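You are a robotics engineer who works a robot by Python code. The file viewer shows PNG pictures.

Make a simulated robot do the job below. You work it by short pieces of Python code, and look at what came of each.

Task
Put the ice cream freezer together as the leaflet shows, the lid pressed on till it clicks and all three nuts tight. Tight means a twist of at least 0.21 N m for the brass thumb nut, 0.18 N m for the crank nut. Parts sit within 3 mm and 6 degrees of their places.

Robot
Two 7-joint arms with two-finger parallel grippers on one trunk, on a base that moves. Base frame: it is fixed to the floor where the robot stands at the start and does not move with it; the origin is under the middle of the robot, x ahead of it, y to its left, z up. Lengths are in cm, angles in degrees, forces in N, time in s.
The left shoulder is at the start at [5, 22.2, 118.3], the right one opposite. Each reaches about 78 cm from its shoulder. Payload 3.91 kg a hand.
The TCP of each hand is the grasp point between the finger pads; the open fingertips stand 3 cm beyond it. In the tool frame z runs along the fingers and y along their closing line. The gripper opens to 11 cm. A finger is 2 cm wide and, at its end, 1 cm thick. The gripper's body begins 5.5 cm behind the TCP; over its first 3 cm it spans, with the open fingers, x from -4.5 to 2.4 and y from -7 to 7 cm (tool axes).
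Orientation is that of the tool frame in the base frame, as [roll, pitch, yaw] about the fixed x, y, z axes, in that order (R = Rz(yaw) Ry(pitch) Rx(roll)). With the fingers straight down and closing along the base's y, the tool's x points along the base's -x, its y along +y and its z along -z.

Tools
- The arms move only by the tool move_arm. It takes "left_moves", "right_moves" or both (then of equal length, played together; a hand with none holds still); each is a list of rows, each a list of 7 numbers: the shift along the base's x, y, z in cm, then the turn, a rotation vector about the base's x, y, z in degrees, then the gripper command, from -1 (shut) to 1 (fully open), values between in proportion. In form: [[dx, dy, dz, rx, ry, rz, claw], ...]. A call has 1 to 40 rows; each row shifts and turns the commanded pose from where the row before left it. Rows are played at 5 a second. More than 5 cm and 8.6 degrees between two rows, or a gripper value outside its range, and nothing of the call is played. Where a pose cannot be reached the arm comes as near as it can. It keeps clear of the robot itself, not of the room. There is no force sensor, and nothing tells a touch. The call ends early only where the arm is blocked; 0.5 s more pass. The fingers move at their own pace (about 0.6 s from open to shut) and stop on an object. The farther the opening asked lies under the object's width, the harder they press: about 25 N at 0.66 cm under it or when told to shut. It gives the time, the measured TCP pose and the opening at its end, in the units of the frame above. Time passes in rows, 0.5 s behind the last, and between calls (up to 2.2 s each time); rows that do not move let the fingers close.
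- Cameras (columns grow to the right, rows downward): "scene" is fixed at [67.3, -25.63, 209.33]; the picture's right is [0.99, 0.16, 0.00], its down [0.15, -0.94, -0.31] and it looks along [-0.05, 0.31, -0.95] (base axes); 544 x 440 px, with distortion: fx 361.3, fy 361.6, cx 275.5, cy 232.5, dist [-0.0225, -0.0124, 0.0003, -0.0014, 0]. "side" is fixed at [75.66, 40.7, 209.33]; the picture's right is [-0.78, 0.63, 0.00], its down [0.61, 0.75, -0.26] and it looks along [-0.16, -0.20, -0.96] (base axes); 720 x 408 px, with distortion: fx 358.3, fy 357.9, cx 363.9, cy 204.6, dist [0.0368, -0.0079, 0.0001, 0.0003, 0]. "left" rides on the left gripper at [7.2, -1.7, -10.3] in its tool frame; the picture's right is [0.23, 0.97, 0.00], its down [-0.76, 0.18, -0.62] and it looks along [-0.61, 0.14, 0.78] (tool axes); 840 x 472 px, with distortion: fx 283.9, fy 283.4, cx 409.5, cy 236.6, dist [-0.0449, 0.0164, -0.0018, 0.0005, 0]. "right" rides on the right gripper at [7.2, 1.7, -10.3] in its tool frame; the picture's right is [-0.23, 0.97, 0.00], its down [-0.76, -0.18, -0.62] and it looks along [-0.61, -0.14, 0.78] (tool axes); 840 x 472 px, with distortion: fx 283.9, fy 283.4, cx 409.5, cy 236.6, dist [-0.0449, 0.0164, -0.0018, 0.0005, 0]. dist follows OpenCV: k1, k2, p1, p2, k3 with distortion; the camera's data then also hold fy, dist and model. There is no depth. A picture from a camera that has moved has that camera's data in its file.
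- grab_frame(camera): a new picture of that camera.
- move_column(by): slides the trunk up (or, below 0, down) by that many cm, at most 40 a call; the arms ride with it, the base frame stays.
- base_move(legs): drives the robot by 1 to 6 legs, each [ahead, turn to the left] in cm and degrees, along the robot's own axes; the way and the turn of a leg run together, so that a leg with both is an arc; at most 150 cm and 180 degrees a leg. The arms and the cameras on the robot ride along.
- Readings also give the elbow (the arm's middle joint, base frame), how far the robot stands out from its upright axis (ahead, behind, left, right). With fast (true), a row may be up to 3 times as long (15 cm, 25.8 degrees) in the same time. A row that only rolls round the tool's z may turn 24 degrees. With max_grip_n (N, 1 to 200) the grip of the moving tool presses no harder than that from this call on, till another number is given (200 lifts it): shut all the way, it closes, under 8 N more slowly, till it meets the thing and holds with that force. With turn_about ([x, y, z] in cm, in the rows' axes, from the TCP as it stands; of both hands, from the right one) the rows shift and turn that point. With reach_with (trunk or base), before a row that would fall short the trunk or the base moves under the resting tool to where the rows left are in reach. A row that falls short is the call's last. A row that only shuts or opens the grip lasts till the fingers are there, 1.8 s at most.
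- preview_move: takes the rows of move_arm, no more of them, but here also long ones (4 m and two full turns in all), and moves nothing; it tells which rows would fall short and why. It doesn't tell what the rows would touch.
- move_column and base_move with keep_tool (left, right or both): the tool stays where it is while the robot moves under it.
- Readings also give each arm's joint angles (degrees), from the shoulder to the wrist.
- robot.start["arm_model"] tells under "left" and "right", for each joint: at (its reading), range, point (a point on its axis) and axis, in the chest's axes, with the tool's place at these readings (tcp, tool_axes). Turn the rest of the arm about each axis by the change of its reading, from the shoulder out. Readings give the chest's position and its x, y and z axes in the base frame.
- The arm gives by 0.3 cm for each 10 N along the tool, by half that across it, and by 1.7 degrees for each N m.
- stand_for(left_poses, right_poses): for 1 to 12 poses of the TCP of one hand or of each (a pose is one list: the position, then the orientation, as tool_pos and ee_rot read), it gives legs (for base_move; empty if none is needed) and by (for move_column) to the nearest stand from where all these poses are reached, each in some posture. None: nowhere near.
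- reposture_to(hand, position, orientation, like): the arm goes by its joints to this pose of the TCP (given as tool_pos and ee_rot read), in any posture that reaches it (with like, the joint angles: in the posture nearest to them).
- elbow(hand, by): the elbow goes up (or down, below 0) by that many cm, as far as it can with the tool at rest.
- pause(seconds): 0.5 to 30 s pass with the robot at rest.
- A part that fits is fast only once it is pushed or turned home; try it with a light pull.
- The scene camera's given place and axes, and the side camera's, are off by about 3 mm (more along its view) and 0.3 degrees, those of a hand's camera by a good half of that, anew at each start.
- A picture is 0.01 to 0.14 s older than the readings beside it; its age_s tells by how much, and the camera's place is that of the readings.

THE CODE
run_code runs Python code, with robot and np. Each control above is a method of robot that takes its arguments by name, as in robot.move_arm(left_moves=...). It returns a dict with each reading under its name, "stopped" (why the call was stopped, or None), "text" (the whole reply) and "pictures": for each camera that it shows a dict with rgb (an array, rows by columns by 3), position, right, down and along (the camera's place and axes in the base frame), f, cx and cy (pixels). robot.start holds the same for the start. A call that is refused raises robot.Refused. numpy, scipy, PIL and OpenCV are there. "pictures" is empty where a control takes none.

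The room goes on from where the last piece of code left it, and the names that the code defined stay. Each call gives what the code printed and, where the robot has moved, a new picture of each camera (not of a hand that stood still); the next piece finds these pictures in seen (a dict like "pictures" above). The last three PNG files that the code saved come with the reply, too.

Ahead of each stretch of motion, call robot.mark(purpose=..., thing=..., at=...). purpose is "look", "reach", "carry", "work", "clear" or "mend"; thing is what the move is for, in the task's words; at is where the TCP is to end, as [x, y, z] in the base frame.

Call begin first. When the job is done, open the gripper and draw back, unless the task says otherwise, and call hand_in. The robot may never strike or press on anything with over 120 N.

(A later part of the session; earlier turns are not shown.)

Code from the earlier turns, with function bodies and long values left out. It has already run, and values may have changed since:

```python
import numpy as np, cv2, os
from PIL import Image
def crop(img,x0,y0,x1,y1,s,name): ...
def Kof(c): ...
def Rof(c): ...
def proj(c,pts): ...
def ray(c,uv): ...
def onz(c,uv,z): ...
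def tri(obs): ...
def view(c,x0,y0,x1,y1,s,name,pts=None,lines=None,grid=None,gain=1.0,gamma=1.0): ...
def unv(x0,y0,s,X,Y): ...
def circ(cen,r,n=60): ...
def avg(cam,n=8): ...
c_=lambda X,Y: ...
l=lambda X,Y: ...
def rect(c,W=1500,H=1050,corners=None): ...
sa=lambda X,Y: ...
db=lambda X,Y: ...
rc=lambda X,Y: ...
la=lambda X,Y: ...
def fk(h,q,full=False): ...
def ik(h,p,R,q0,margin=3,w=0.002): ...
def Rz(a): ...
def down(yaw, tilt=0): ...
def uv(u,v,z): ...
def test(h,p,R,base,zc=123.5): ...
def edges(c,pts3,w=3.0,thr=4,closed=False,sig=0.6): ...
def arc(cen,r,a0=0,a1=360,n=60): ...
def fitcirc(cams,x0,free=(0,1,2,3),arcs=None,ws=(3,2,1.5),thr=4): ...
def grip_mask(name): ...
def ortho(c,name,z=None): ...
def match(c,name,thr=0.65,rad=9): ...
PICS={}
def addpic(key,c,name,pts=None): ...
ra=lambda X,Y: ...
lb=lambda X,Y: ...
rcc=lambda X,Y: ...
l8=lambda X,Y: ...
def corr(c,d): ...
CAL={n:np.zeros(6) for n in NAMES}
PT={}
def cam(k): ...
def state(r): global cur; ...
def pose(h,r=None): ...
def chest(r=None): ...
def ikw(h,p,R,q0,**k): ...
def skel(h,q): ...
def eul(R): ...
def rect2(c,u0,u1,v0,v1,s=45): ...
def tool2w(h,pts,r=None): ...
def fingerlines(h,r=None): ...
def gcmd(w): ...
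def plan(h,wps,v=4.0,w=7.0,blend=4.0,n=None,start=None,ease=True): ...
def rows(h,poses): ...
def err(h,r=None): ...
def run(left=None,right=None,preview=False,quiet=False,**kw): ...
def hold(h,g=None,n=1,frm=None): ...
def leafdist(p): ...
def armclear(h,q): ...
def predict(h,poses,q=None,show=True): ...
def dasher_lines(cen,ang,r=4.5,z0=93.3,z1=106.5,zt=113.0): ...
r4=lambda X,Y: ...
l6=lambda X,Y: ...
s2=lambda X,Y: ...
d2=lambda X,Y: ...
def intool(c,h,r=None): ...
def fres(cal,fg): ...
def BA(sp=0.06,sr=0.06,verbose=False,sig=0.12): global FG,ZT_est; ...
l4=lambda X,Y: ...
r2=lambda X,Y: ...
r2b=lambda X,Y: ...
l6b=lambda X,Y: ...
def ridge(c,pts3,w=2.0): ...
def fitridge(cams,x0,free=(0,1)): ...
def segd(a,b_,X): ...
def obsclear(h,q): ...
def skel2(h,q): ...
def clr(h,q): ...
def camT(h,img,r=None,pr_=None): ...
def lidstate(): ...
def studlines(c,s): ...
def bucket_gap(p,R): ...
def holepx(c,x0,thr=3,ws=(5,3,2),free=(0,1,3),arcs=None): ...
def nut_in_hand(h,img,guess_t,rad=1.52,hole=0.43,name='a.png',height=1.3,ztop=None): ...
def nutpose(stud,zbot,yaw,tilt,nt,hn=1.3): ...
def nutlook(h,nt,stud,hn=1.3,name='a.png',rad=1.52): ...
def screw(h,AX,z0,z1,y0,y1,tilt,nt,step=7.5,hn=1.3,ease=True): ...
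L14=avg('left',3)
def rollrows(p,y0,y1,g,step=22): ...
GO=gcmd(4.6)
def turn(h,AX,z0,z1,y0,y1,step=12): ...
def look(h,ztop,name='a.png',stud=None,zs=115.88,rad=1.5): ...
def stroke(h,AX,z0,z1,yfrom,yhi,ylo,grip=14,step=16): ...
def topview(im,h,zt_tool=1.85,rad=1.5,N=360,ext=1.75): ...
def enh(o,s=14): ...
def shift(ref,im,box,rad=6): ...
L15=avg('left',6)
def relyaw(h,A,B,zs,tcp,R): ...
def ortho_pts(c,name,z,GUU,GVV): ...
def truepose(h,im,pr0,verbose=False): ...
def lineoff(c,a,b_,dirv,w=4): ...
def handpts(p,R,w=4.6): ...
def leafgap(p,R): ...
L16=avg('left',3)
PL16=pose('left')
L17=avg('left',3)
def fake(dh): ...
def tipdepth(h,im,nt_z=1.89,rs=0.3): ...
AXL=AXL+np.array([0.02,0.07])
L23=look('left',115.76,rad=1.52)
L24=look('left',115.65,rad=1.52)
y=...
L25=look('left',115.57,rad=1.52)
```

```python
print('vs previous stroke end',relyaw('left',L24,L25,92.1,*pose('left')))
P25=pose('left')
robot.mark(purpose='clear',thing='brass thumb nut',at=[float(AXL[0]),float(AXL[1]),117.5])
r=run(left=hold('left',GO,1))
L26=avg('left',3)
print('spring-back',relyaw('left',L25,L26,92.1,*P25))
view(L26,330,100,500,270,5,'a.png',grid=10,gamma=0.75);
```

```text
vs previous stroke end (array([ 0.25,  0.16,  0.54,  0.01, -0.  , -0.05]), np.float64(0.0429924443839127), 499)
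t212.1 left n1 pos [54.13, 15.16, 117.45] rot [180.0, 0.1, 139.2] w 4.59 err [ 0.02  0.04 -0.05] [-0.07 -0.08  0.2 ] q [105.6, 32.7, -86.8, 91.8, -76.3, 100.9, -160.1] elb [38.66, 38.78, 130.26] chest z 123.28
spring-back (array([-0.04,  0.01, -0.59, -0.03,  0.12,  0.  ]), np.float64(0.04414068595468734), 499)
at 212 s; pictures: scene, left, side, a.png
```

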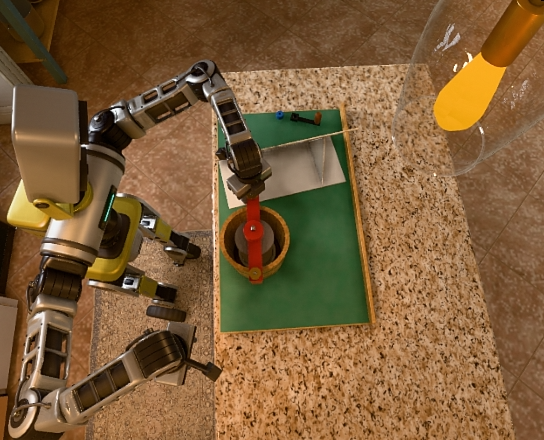

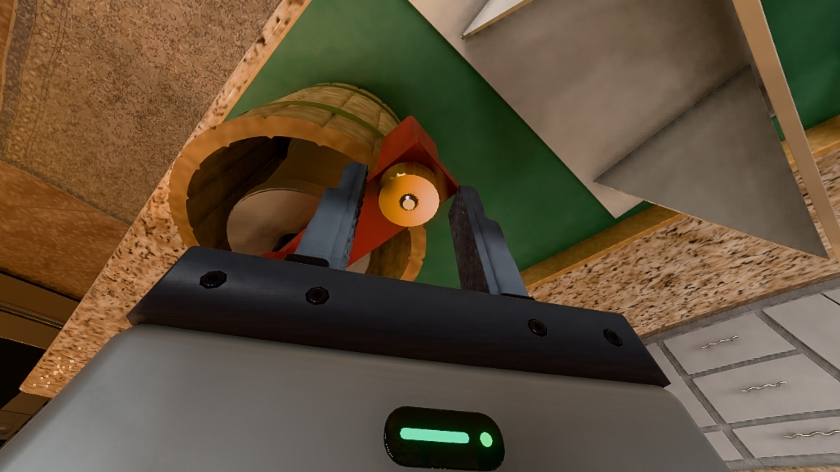

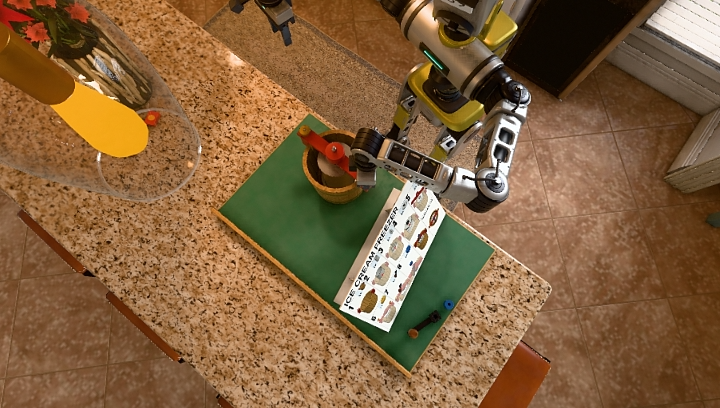

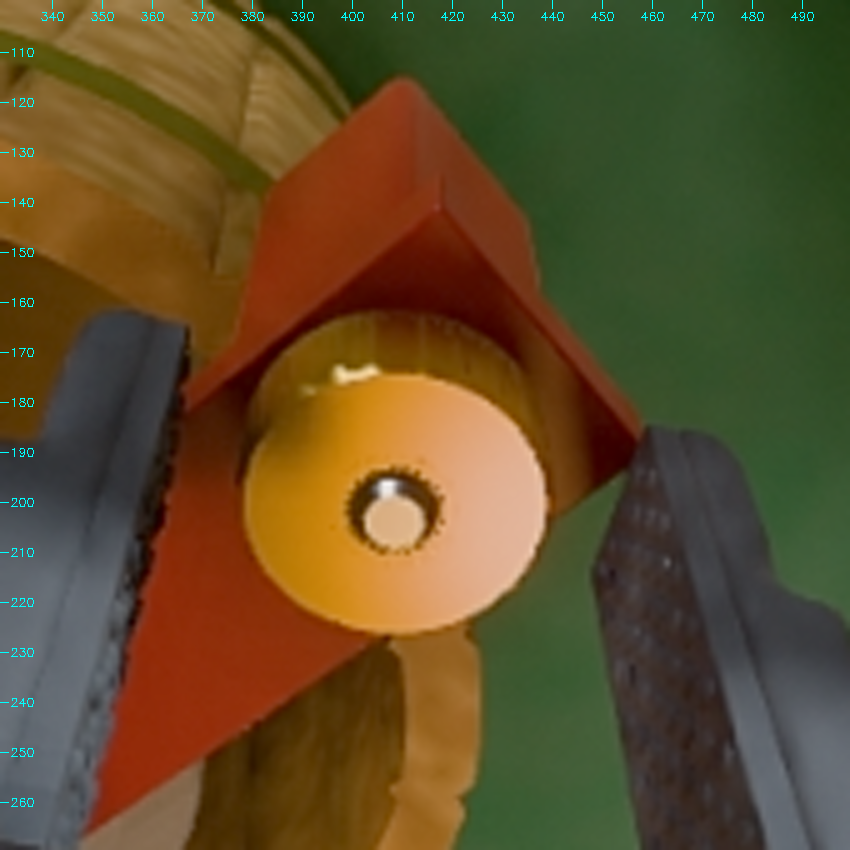

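```python
import os,glob
print(os.getcwd(),sorted(glob.glob('*.png')))
print(list(PICS.keys()));print({k:np.round(v,2) for k,v in PT.items()})
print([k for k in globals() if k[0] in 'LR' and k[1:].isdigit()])
Image.fromarray(np.vstack([L16['rgb'],L17['rgb']])).resize((1260,1416),Image.BICUBIC).save('a.png')
print(PL16)
```

```text
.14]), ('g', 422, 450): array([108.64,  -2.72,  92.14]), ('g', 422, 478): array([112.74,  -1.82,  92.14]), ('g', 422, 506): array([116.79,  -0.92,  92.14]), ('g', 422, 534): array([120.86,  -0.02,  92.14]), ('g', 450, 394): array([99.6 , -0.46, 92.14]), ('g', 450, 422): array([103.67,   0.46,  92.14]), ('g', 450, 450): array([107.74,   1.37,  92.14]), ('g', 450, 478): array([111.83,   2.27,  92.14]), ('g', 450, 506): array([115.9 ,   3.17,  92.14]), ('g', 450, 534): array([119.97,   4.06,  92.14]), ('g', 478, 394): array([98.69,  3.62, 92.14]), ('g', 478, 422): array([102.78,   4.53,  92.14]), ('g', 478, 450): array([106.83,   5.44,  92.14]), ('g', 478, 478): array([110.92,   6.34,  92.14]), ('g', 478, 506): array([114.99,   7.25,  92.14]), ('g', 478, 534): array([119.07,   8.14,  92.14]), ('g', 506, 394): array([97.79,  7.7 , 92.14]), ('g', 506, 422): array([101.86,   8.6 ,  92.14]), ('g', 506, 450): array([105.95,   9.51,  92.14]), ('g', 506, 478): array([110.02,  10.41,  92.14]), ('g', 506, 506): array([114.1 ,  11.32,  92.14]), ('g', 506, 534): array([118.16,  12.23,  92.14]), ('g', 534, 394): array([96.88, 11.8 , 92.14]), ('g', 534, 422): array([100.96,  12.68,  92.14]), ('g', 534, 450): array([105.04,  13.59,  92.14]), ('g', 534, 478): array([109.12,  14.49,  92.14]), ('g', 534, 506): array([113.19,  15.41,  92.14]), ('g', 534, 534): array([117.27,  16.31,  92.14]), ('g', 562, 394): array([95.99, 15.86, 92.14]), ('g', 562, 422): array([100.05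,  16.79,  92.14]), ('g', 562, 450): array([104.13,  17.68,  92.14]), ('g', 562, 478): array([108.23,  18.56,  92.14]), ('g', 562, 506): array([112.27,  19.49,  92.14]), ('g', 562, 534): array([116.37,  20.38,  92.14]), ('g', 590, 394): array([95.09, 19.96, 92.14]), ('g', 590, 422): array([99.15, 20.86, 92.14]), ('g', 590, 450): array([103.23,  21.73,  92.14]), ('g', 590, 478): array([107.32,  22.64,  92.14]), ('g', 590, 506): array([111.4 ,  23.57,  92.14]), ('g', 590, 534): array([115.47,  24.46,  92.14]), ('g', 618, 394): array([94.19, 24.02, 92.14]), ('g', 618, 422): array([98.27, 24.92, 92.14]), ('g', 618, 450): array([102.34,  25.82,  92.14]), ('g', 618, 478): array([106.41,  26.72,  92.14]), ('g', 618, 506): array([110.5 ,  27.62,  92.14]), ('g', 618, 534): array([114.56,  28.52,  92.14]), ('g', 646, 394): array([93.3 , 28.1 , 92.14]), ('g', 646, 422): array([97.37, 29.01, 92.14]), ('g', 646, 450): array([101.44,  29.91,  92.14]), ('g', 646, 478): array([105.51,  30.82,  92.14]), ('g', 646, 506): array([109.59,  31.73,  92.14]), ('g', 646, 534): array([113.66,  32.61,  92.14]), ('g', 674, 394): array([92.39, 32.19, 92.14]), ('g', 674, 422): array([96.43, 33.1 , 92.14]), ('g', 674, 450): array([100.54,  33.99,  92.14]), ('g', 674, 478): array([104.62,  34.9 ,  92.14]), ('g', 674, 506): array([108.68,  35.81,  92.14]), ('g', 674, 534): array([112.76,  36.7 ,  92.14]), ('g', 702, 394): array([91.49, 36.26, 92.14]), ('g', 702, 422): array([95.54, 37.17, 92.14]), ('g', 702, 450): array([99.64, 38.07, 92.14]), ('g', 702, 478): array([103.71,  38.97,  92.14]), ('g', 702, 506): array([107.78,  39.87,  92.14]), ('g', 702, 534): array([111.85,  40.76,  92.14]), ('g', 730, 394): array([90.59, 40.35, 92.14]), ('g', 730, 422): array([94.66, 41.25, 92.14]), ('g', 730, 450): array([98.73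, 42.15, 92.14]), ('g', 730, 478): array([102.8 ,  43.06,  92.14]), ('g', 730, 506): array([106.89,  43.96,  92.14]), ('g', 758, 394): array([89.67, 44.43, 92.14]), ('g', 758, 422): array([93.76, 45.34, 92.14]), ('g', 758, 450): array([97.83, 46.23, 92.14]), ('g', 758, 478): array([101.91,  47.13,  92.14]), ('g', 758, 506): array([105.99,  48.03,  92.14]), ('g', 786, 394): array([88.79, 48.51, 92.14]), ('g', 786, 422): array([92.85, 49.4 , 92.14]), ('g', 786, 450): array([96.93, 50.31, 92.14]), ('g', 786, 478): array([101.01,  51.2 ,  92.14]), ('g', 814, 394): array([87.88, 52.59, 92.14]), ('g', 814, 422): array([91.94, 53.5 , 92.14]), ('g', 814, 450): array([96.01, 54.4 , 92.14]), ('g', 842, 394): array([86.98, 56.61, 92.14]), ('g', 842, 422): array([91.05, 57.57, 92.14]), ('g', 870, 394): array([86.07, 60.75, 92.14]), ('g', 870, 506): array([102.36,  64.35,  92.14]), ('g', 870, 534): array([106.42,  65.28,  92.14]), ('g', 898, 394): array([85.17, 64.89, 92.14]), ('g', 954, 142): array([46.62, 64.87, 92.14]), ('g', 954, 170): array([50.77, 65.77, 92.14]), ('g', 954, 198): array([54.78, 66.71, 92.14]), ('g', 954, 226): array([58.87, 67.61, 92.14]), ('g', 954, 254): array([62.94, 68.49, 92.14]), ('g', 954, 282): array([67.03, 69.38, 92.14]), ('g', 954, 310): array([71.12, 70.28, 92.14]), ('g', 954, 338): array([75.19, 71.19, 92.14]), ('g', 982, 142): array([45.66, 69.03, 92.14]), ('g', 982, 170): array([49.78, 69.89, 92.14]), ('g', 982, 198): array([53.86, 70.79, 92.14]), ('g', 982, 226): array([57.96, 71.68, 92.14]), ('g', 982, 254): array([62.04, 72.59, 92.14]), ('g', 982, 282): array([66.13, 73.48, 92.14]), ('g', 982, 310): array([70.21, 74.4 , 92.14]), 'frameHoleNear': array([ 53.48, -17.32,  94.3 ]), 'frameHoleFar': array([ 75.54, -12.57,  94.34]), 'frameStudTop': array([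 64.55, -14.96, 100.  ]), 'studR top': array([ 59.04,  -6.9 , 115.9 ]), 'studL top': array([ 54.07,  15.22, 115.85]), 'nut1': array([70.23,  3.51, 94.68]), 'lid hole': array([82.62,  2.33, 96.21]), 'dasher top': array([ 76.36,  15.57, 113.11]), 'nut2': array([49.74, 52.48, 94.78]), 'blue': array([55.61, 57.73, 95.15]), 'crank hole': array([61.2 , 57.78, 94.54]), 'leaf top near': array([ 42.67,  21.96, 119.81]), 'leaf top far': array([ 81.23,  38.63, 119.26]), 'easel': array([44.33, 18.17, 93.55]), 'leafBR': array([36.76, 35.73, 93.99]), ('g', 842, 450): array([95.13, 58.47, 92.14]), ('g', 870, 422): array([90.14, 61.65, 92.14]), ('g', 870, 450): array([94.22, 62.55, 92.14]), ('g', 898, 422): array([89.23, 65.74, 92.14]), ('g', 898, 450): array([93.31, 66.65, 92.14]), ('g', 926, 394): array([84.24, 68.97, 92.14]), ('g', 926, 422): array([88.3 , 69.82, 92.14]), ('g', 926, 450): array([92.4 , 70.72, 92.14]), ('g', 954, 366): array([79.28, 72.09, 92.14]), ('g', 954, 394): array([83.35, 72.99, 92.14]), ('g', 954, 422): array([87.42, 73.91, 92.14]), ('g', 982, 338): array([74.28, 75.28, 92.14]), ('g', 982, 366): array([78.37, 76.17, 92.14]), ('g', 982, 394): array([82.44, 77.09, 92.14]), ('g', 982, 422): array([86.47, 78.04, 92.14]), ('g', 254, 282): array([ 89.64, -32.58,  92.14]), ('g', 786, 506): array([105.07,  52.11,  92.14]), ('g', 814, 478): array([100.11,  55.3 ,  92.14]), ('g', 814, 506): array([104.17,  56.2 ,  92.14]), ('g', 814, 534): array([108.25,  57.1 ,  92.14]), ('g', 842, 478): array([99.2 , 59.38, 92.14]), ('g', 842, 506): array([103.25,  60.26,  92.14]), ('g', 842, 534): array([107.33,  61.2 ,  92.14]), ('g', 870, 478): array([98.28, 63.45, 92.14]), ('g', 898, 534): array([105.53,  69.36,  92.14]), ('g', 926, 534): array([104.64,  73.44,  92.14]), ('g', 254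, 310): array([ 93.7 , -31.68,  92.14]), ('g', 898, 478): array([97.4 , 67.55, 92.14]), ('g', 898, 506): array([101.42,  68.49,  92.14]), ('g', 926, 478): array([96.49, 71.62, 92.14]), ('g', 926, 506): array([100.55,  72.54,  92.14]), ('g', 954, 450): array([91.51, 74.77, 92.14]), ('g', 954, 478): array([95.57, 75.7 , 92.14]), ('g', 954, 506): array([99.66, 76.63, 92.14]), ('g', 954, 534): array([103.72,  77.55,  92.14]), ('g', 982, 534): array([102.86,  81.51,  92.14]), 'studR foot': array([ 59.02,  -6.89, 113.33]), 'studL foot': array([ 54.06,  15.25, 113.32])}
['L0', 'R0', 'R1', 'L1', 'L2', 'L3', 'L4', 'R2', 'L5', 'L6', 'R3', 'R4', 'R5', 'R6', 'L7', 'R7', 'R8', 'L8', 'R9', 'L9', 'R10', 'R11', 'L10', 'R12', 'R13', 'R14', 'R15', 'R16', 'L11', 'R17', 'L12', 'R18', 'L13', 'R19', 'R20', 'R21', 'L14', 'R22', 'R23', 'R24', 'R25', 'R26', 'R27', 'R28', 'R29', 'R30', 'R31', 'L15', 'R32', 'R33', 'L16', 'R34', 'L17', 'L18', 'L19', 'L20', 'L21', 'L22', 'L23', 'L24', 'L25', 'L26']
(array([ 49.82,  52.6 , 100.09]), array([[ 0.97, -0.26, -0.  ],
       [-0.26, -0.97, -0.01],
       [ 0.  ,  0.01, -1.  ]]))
at 212 s; pictures: a.png
```

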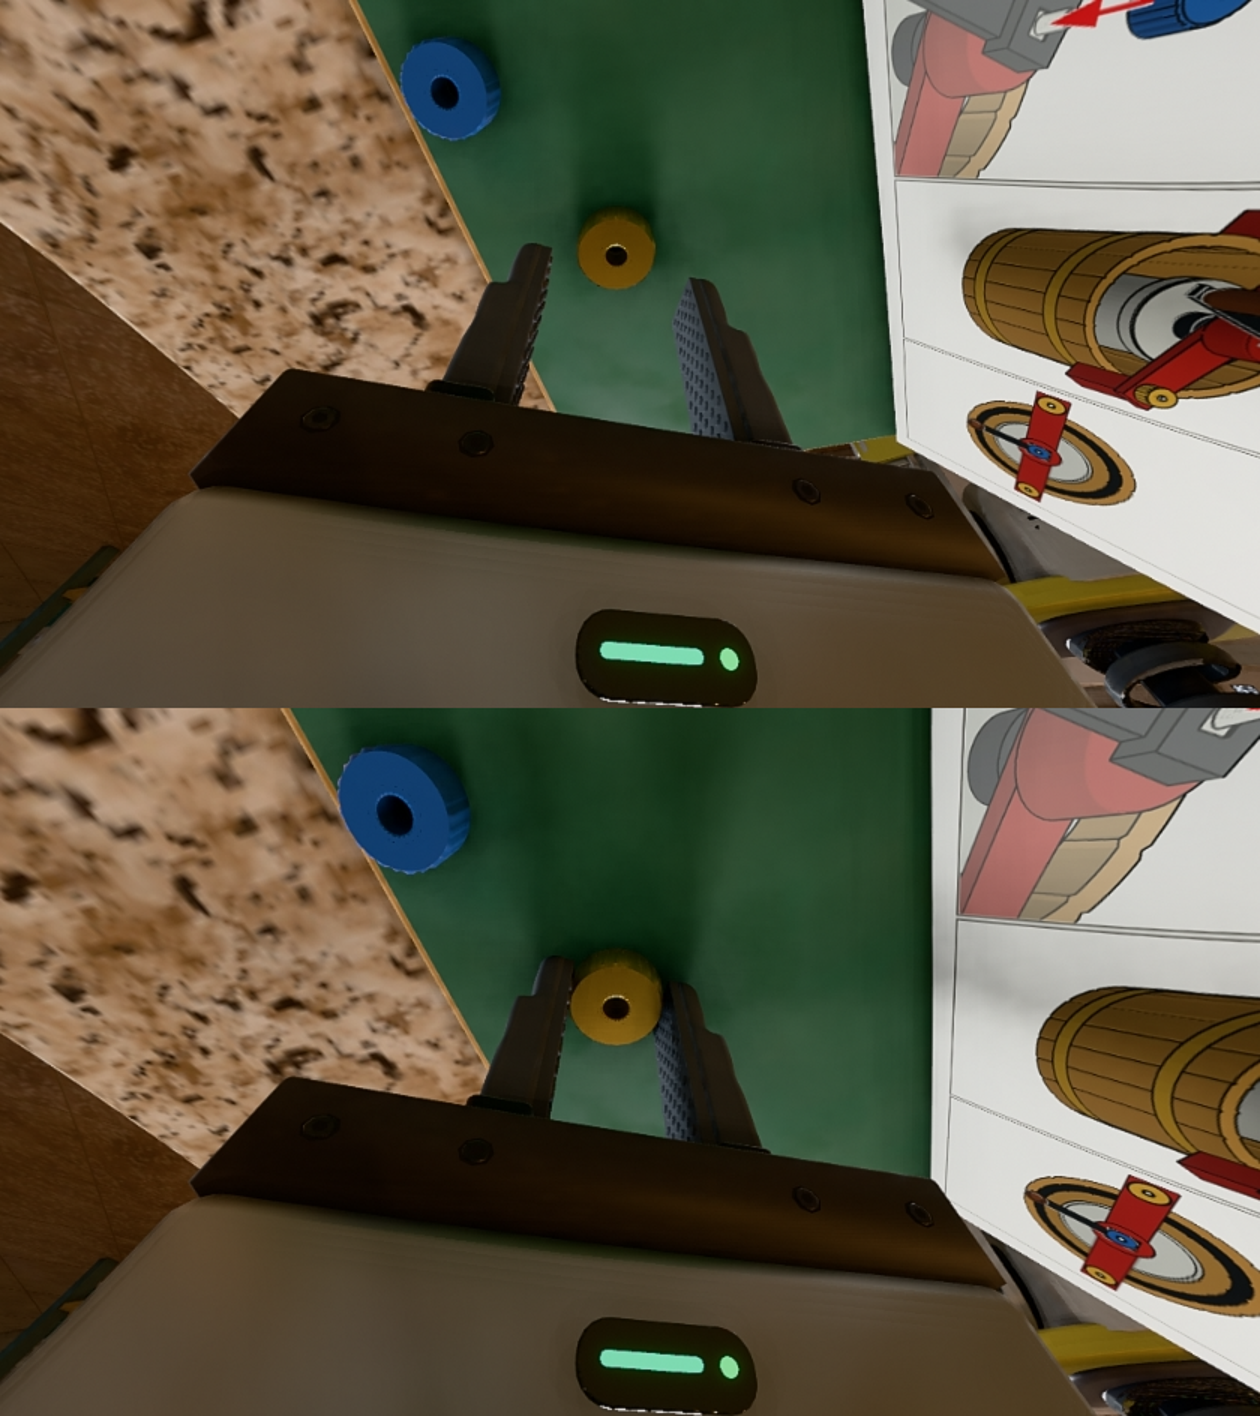

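```python
print(list(PICS.keys()))
print({k:type(v) for k,v in PICS[list(PICS.keys())[-1]].items()} if isinstance(PICS[list(PICS.keys())[-1]],dict) else PICS[list(PICS.keys())[-1]][1:])
S9=corr(avg('scene',12),CAL['scene']);D9=corr(avg('side',12),CAL['side'])
H=np.array([61.2,57.78,94.54])
ims=[]
for c in (S9,D9):
    u=proj(c,[65,57.3,95])[0];ims.append(view(c,u[0]-30,u[1]-25,u[0]+30,u[1]+25,12,None,pts=proj(c,[H,[69.8,56.6,99.7]]),grid=5,gamma=0.55)[:600,:720])
Image.fromarray(np.hstack(ims)).save('a.png')
Image.fromarray(np.vstack([L14['rgb'],L15['rgb']])).resize((1260,1416),Image.BICUBIC).save('b.png')
```

```text
['S', 'D', 'L0', 'R0', 'L1', 'R1', 'L2', 'L3', 'L4', 'R2', 'L6', 'R3', 'R8', 'R11', 'R7', 'R12', 'R13', 'R16', 'L11', 'R14', 'R15', 'R17', 'R18', 'R19']
{'c': <class 'dict'>, 'name': <class 'str'>, 'obs': <class 'dict'>}
at 212 s; pictures: a.png, b.png
```

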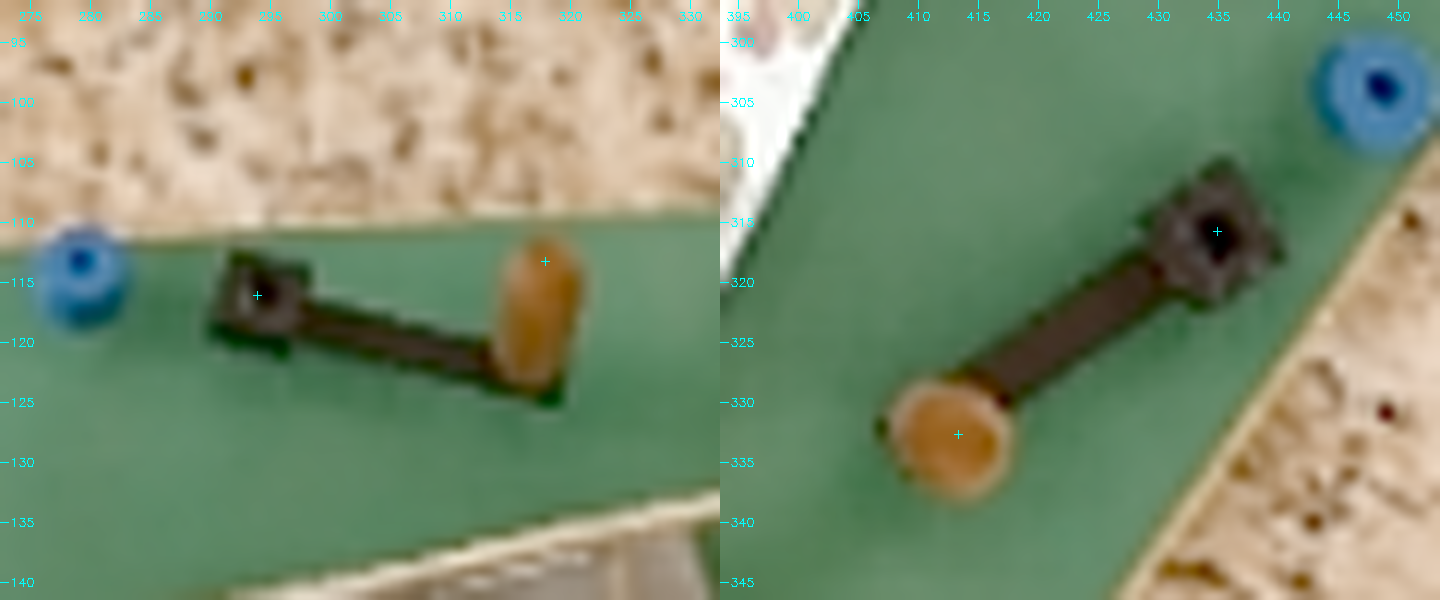

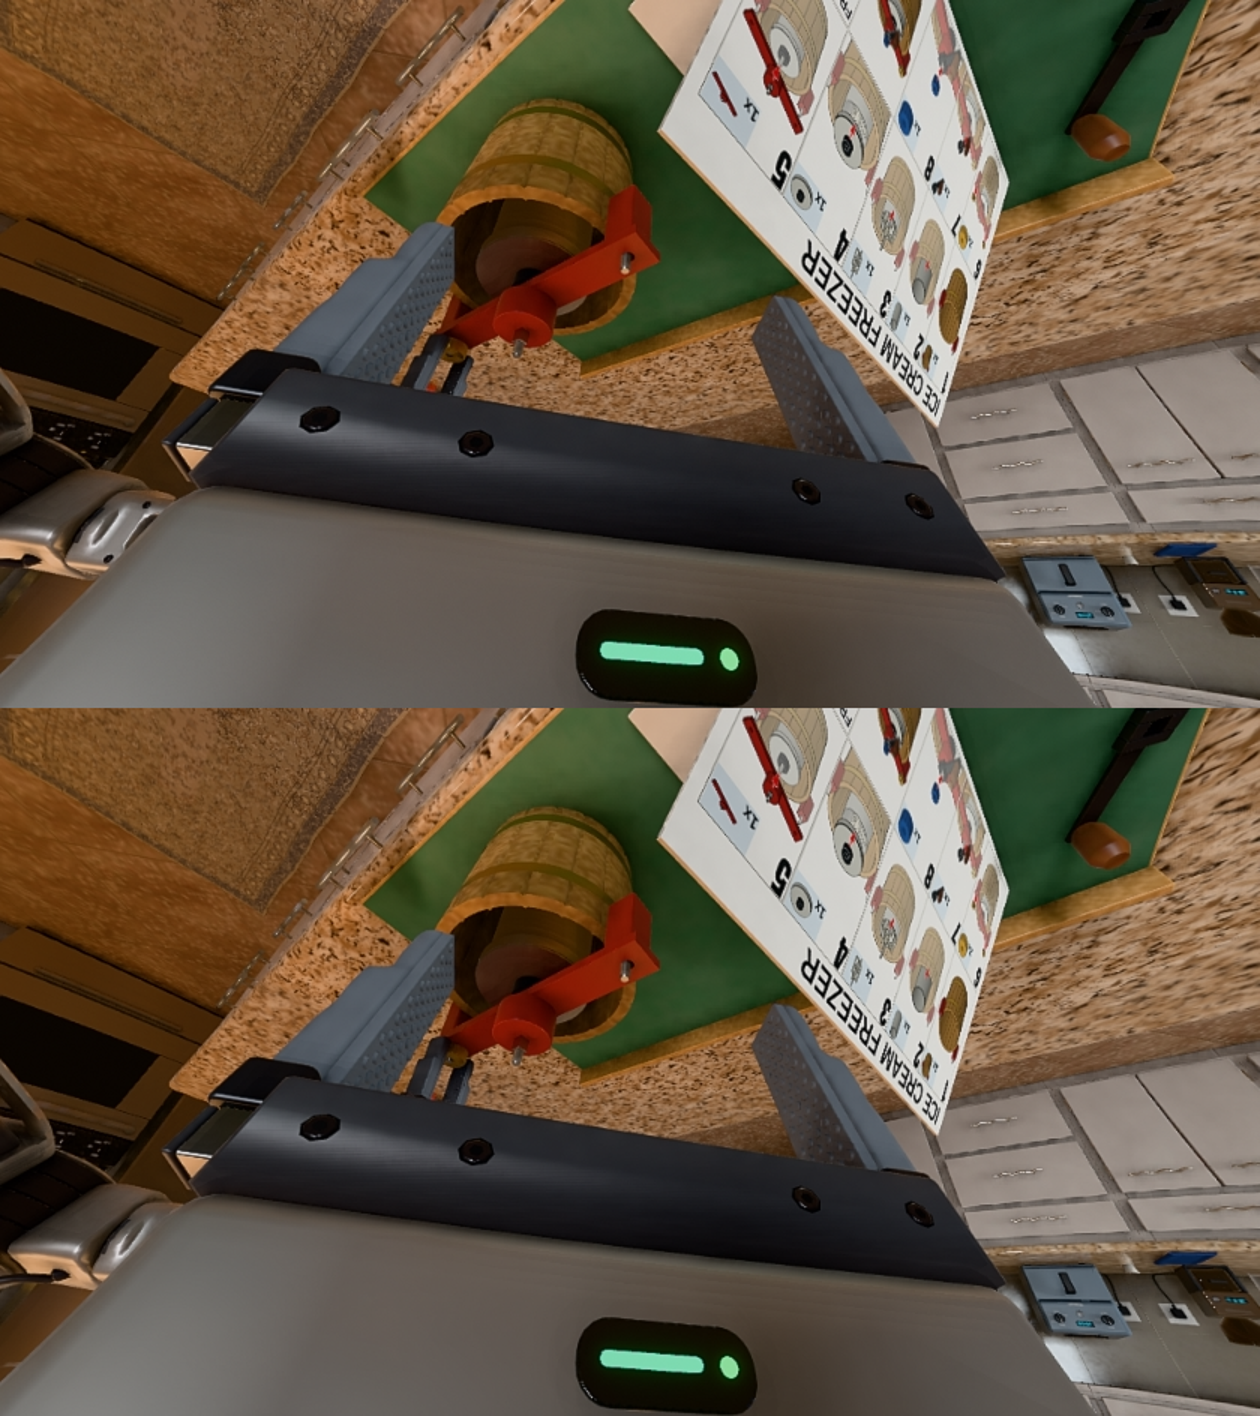

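```python
G5=gcmd(5.2)
Rc=down(173,-8);print(Rc[:,2],Rc[:,0])
tip=np.array([61.5,57.75,93.7]);pg=tip-2.9*Rc[:,2];ph=pg+[0,0,5.5];print(pg,ph)
ps=plan('left',[([*AXL,122],down(-25,0),GO),([55,22,128],down(15,0),GO),([57.5,38,127],down(80,0),G5),([60.3,54,114],down(140,-6),G5),(ph,Rc,G5)],v=4.0,w=8.2)
print(len(ps),[leafgap(p,R) for p,R,g in ps])
q=predict('left',ps[::3]+ps[-1:]+[(pg,Rc,0)])
run(left=ps+plan('left',[(pg,Rc,G5)],start=ps[-1]),preview=True)
```

```text
[ 0.14 -0.02 -0.99] [ 0.98 -0.12  0.14]
[61.1  57.8  96.57] [ 61.1   57.8  102.07]
28 [6.9, 8.1, 7.8, 6.5, 5.5, 5.0, 5.1, 5.2, 5.2, 5.1, 5.0, 4.9, 5.0, 5.8, 7.1, 8.5, 9.6, 10.6, 11.7, 12.6, 12.9, 13.2, 13.3, 12.8, 11.8, 10.8, 9.8, 9.3]
[ 54.1  15.1 118.6] [ 107.   32.  -87.   90.  -75.  102. -157.] 0.0 [ 39.  39. 131.] [19.1, 14.9, 10.8]
[ 54.4  17.2 123.8] [ 113.   32.  -87.   85.  -71.  107. -137.] 0.0 [ 37.  39. 134.] [20.6, 18.8, 9.9]
[ 54.9  21.3 127.3] [ 118.   35.  -88.   80.  -70.  111. -121.] 0.0 [ 36.  40. 135.] [22.3, 22.0, 9.4]
[ 55.7  26.8 127.7] [ 120.   40.  -91.   77.  -71.  112. -106.] 0.0 [ 34.  42. 135.] [23.8, 23.7, 8.1]
[ 56.7  32.6 127.3] [120.  45. -94.  72. -74. 113. -92.] 0.0 [ 33.  44. 135.] [24.7, 25.1, 8.8]
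[ 57.6  38.6 126.3] [120.  48. -97.  66. -77. 112. -79.] 0.0 [ 32.  45. 134.] [25.3, 26.4, 11.5]
[ 58.7  44.9 121.4] [ 116.   54. -100.   61.  -80.  106.  -66.] 0.0 [ 31.  47. 131.] [25.6, 26.0, 13.7]
[ 59.8  51.2 116.3] [ 110.   56. -101.   51.  -81.   98.  -55.] 0.0 [ 31.  48. 129.] [25.4, 26.7, 15.7]
[ 60.6  55.5 109.2] [ 102.   57. -103.   45.  -79.   87.  -39.] 0.0 [ 31.  48. 127.] [24.8, 26.3, 15.4]
[ 61.1  57.8 102.1] [  93.   56. -103.   41.  -77.   77.  -24.] 0.0 [ 32.  48. 124.] [23.7, 24.0, 13.4]
[ 61.1  57.8 102.1] [  93.   56. -103.   41.  -77.   77.  -24.] 0.0 [ 32.  48. 124.] [23.7, 24.0, 13.4]
[61.1 57.8 96.6] [  85.   54. -103.   37.  -75.   70.  -26.] 0.0 [ 32.  47. 121.] [22.5, 21.3, 11.0]
preview 31 rows: every row is in reach
at 212 s; pictures: scene, side
```

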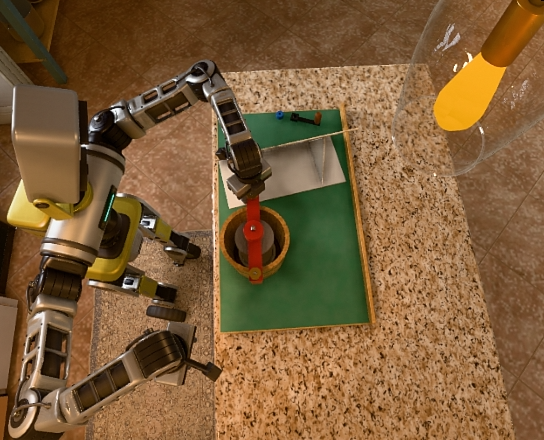

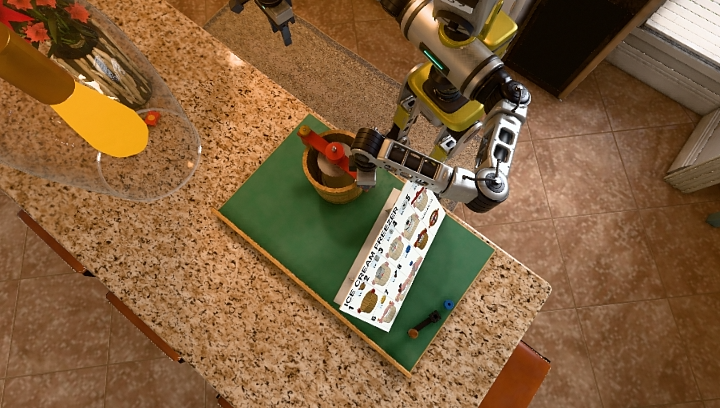

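```python
Rc=down(173,-6);pg=tip-2.9*Rc[:,2];ph=pg+[0,0,5.5]
ps=plan('left',[([*AXL,122],down(-25,0),GO),([55,22,128],down(15,0),GO),([57.5,38,127],down(80,0),G5),([60.3,54,114],down(140,-5),G5),(ph,Rc,G5)],v=4.0,w=8.2)
print([p.round(1) for p,R,g in ps[:3]])
robot.mark(purpose='reach',thing='crank',at=[float(x) for x in pg])
r=run(left=ps,max_grip_n=200)
L27=avg('left',8);PL27=pose('left');c27=camT('left',L27)
view(c27,300,0,520,240,5,'a.png',grid=10,gamma=0.5,pts=proj(c27,[H]));
```

```text
[array([ 54.1,  15.1, 118.6]), array([ 54.1,  15.2, 120.8]), array([ 54.2,  15.9, 122.5])]
t218.3 left n28 pos [61.45, 57.94, 102.16] rot [-179.9, -5.7, -6.9] w 5.12 err [0.25 0.15 0.08] [0.14 0.29 0.11] q [97.2, 52.3, -117.6, 36.1, -67.0, 75.7, -26.3] elb [33.24, 46.97, 124.8] chest z 123.32
at 218 s; pictures: scene, left, side, a.png
```

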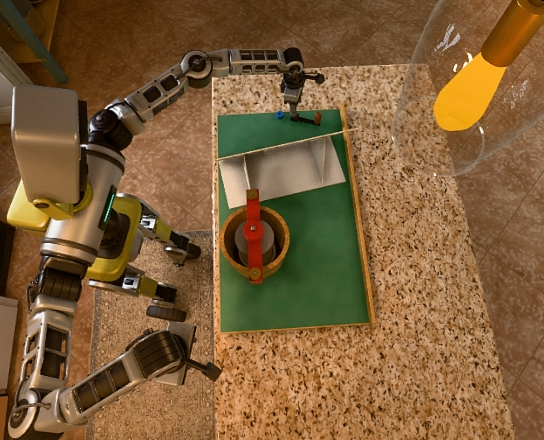

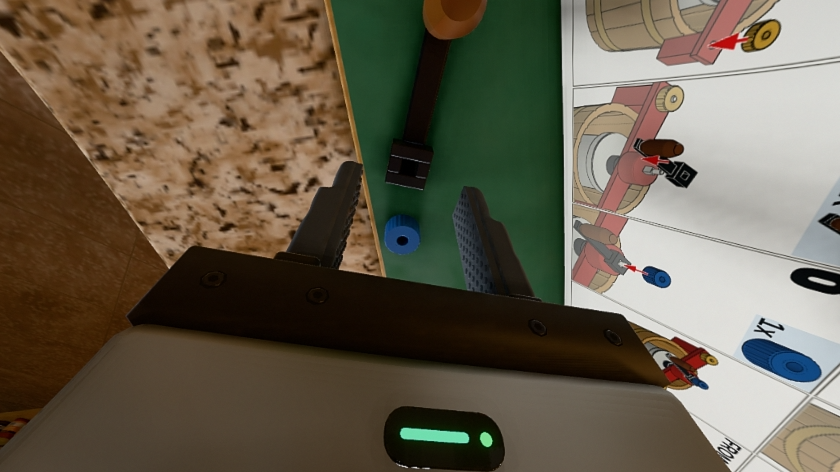

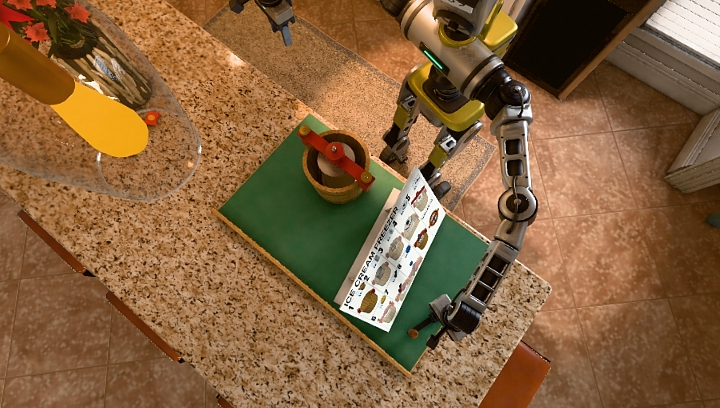

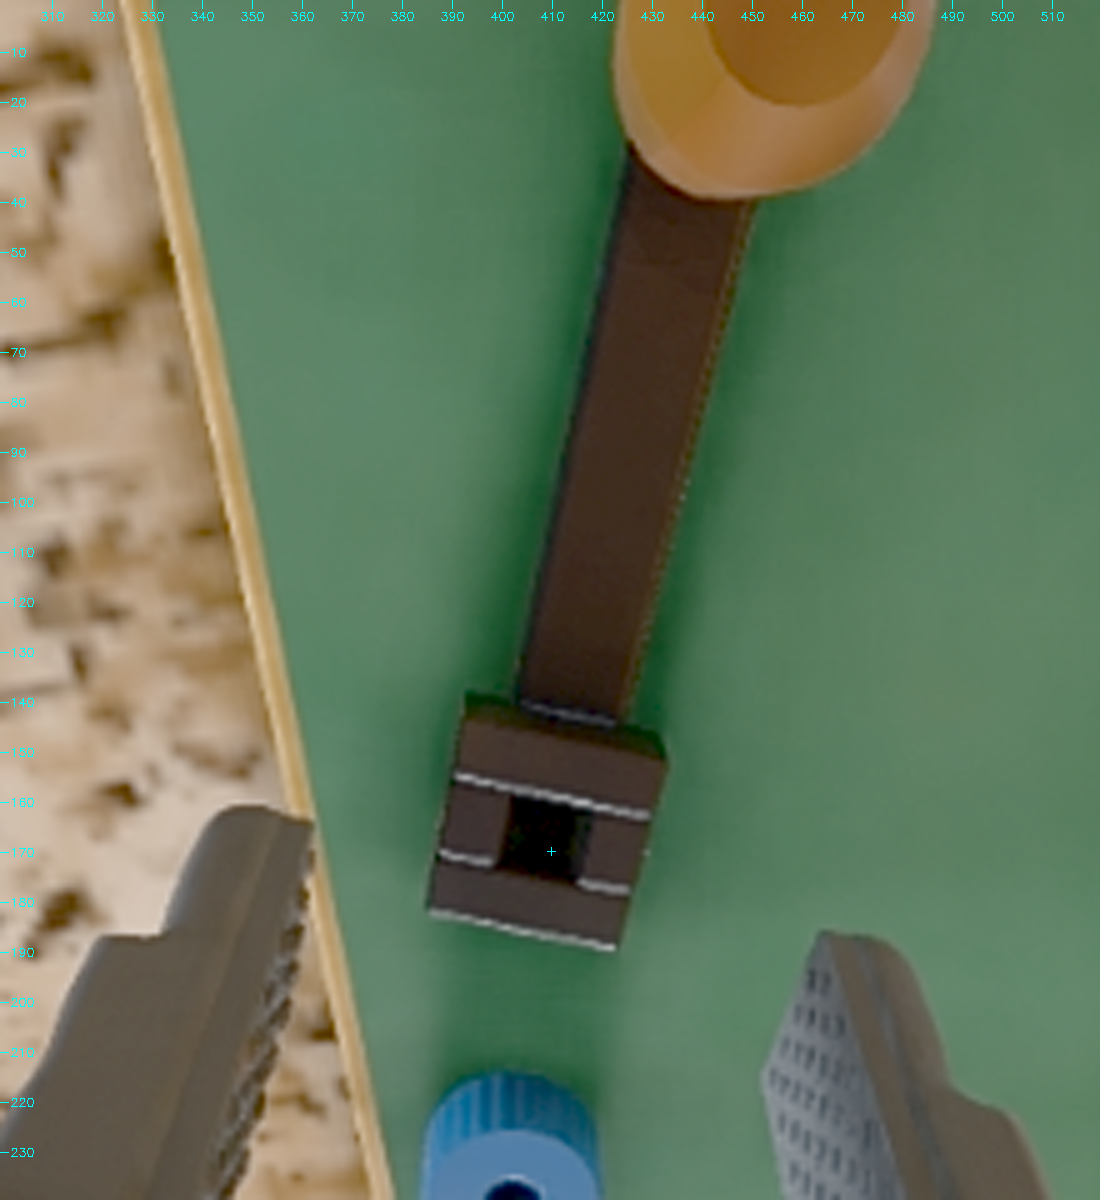

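```python
view(c27,375,128,445,198,14,'a.png',grid=5,gamma=0.4)
for z in (94.5,94.8):
    C=onz(c27,np.array([(392.2,142.5),(433.2,150.5),(423,189.7),(384.5,182)]),z);Hh=onz(c27,np.array([(402,158.5),(418.3,161.5),(415,176),(398.5,172.7)]),z)
    print(z,C.mean(0),Hh.mean(0),[round(np.linalg.norm(C[i]-C[(i+1)%4]),2) for i in range(4)],[round(np.linalg.norm(Hh[i]-Hh[(i+1)%4]),2) for i in range(4)])
    d=(C[0]+C[1]-C[2]-C[3]);print(np.degrees(np.arctan2(d[1],d[0])))
B=onz(c27,np.array([(402.5,137),(424,32),(425.5,141),(451,41)]),94.2);print(B,[np.degrees(np.arctan2(*(B[i+1]-B[i])[[1,0]])) for i in (0,2)])
print(onz(c27,np.array([(393,137.8),(432,146)]),93.37))
print(truepose('left',L27,PL27))
```

```text
94.5 [61.37 57.9  94.5 ] [61.35 57.88 94.5 ] [np.float64(2.73), np.float64(2.85), np.float64(2.77), np.float64(2.78)] [np.float64(1.11), np.float64(1.04), np.float64(1.16), np.float64(1.02)]
-6.4194619054533595
94.8 [61.47 57.91 94.8 ] [61.45 57.9  94.8 ] [np.float64(2.69), np.float64(2.8), np.float64(2.72), np.float64(2.74)] [np.float64(1.09), np.float64(1.03), np.float64(1.14), np.float64(1.0)]
-6.419461905453493
[[63.23 58.47 94.2 ]
 [69.   57.83 94.2 ]
 [63.13 56.94 94.2 ]
 [68.75 56.27 94.2 ]] [np.float64(-6.312054163586503), np.float64(-6.767609662318384)]
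[[62.92 59.09 93.37]
 [62.64 56.36 93.37]]
(array([-1.73, -0.35,  0.26, -0.02,  0.1 ,  0.78]), 12, 0.176)
at 218 s; pictures: a.png
```

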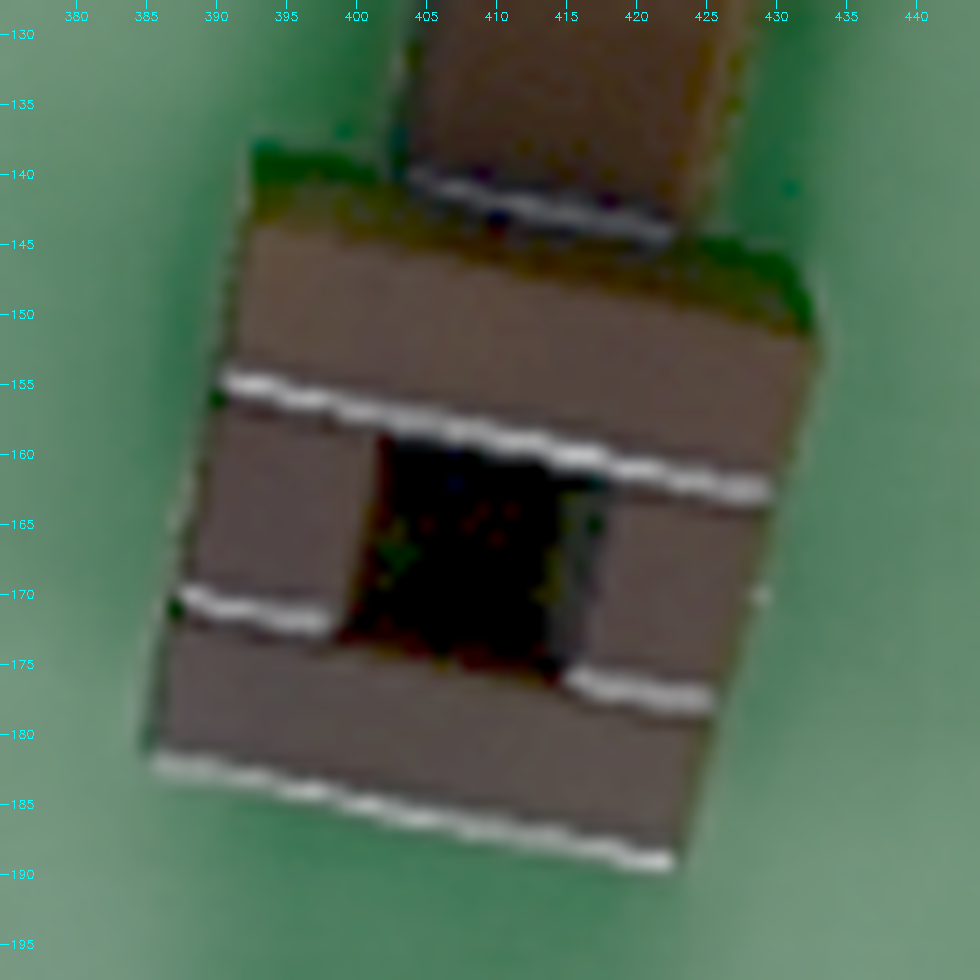

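```python
Rc=down(173.5,-6);pg=np.array([61.2,57.78,96.53])
ps=plan('left',[(pg,Rc,gcmd(4.2))],v=1.8)
ps+=[ps[-1]]+hold('left',-1,1,frm=ps[-1])
r=run(left=ps,max_grip_n=200)
L28=avg('left',6);PL28=pose('left');c28=camT('left',L28)
view(c28,330,110,490,270,7,'a.png',grid=10,gamma=0.45);
```

```text
t220.6 left n7 pos [61.33, 57.78, 96.41] rot [-179.9, -6.2, -6.2] w 2.78 err [ 0.13  0.   -0.12] [ 0.08 -0.21  0.31] q [88.8, 50.8, -115.8, 33.2, -64.8, 69.5, -27.5] elb [33.71, 46.05, 122.15] chest z 123.32
at 221 s; pictures: scene, left, side, a.png
```

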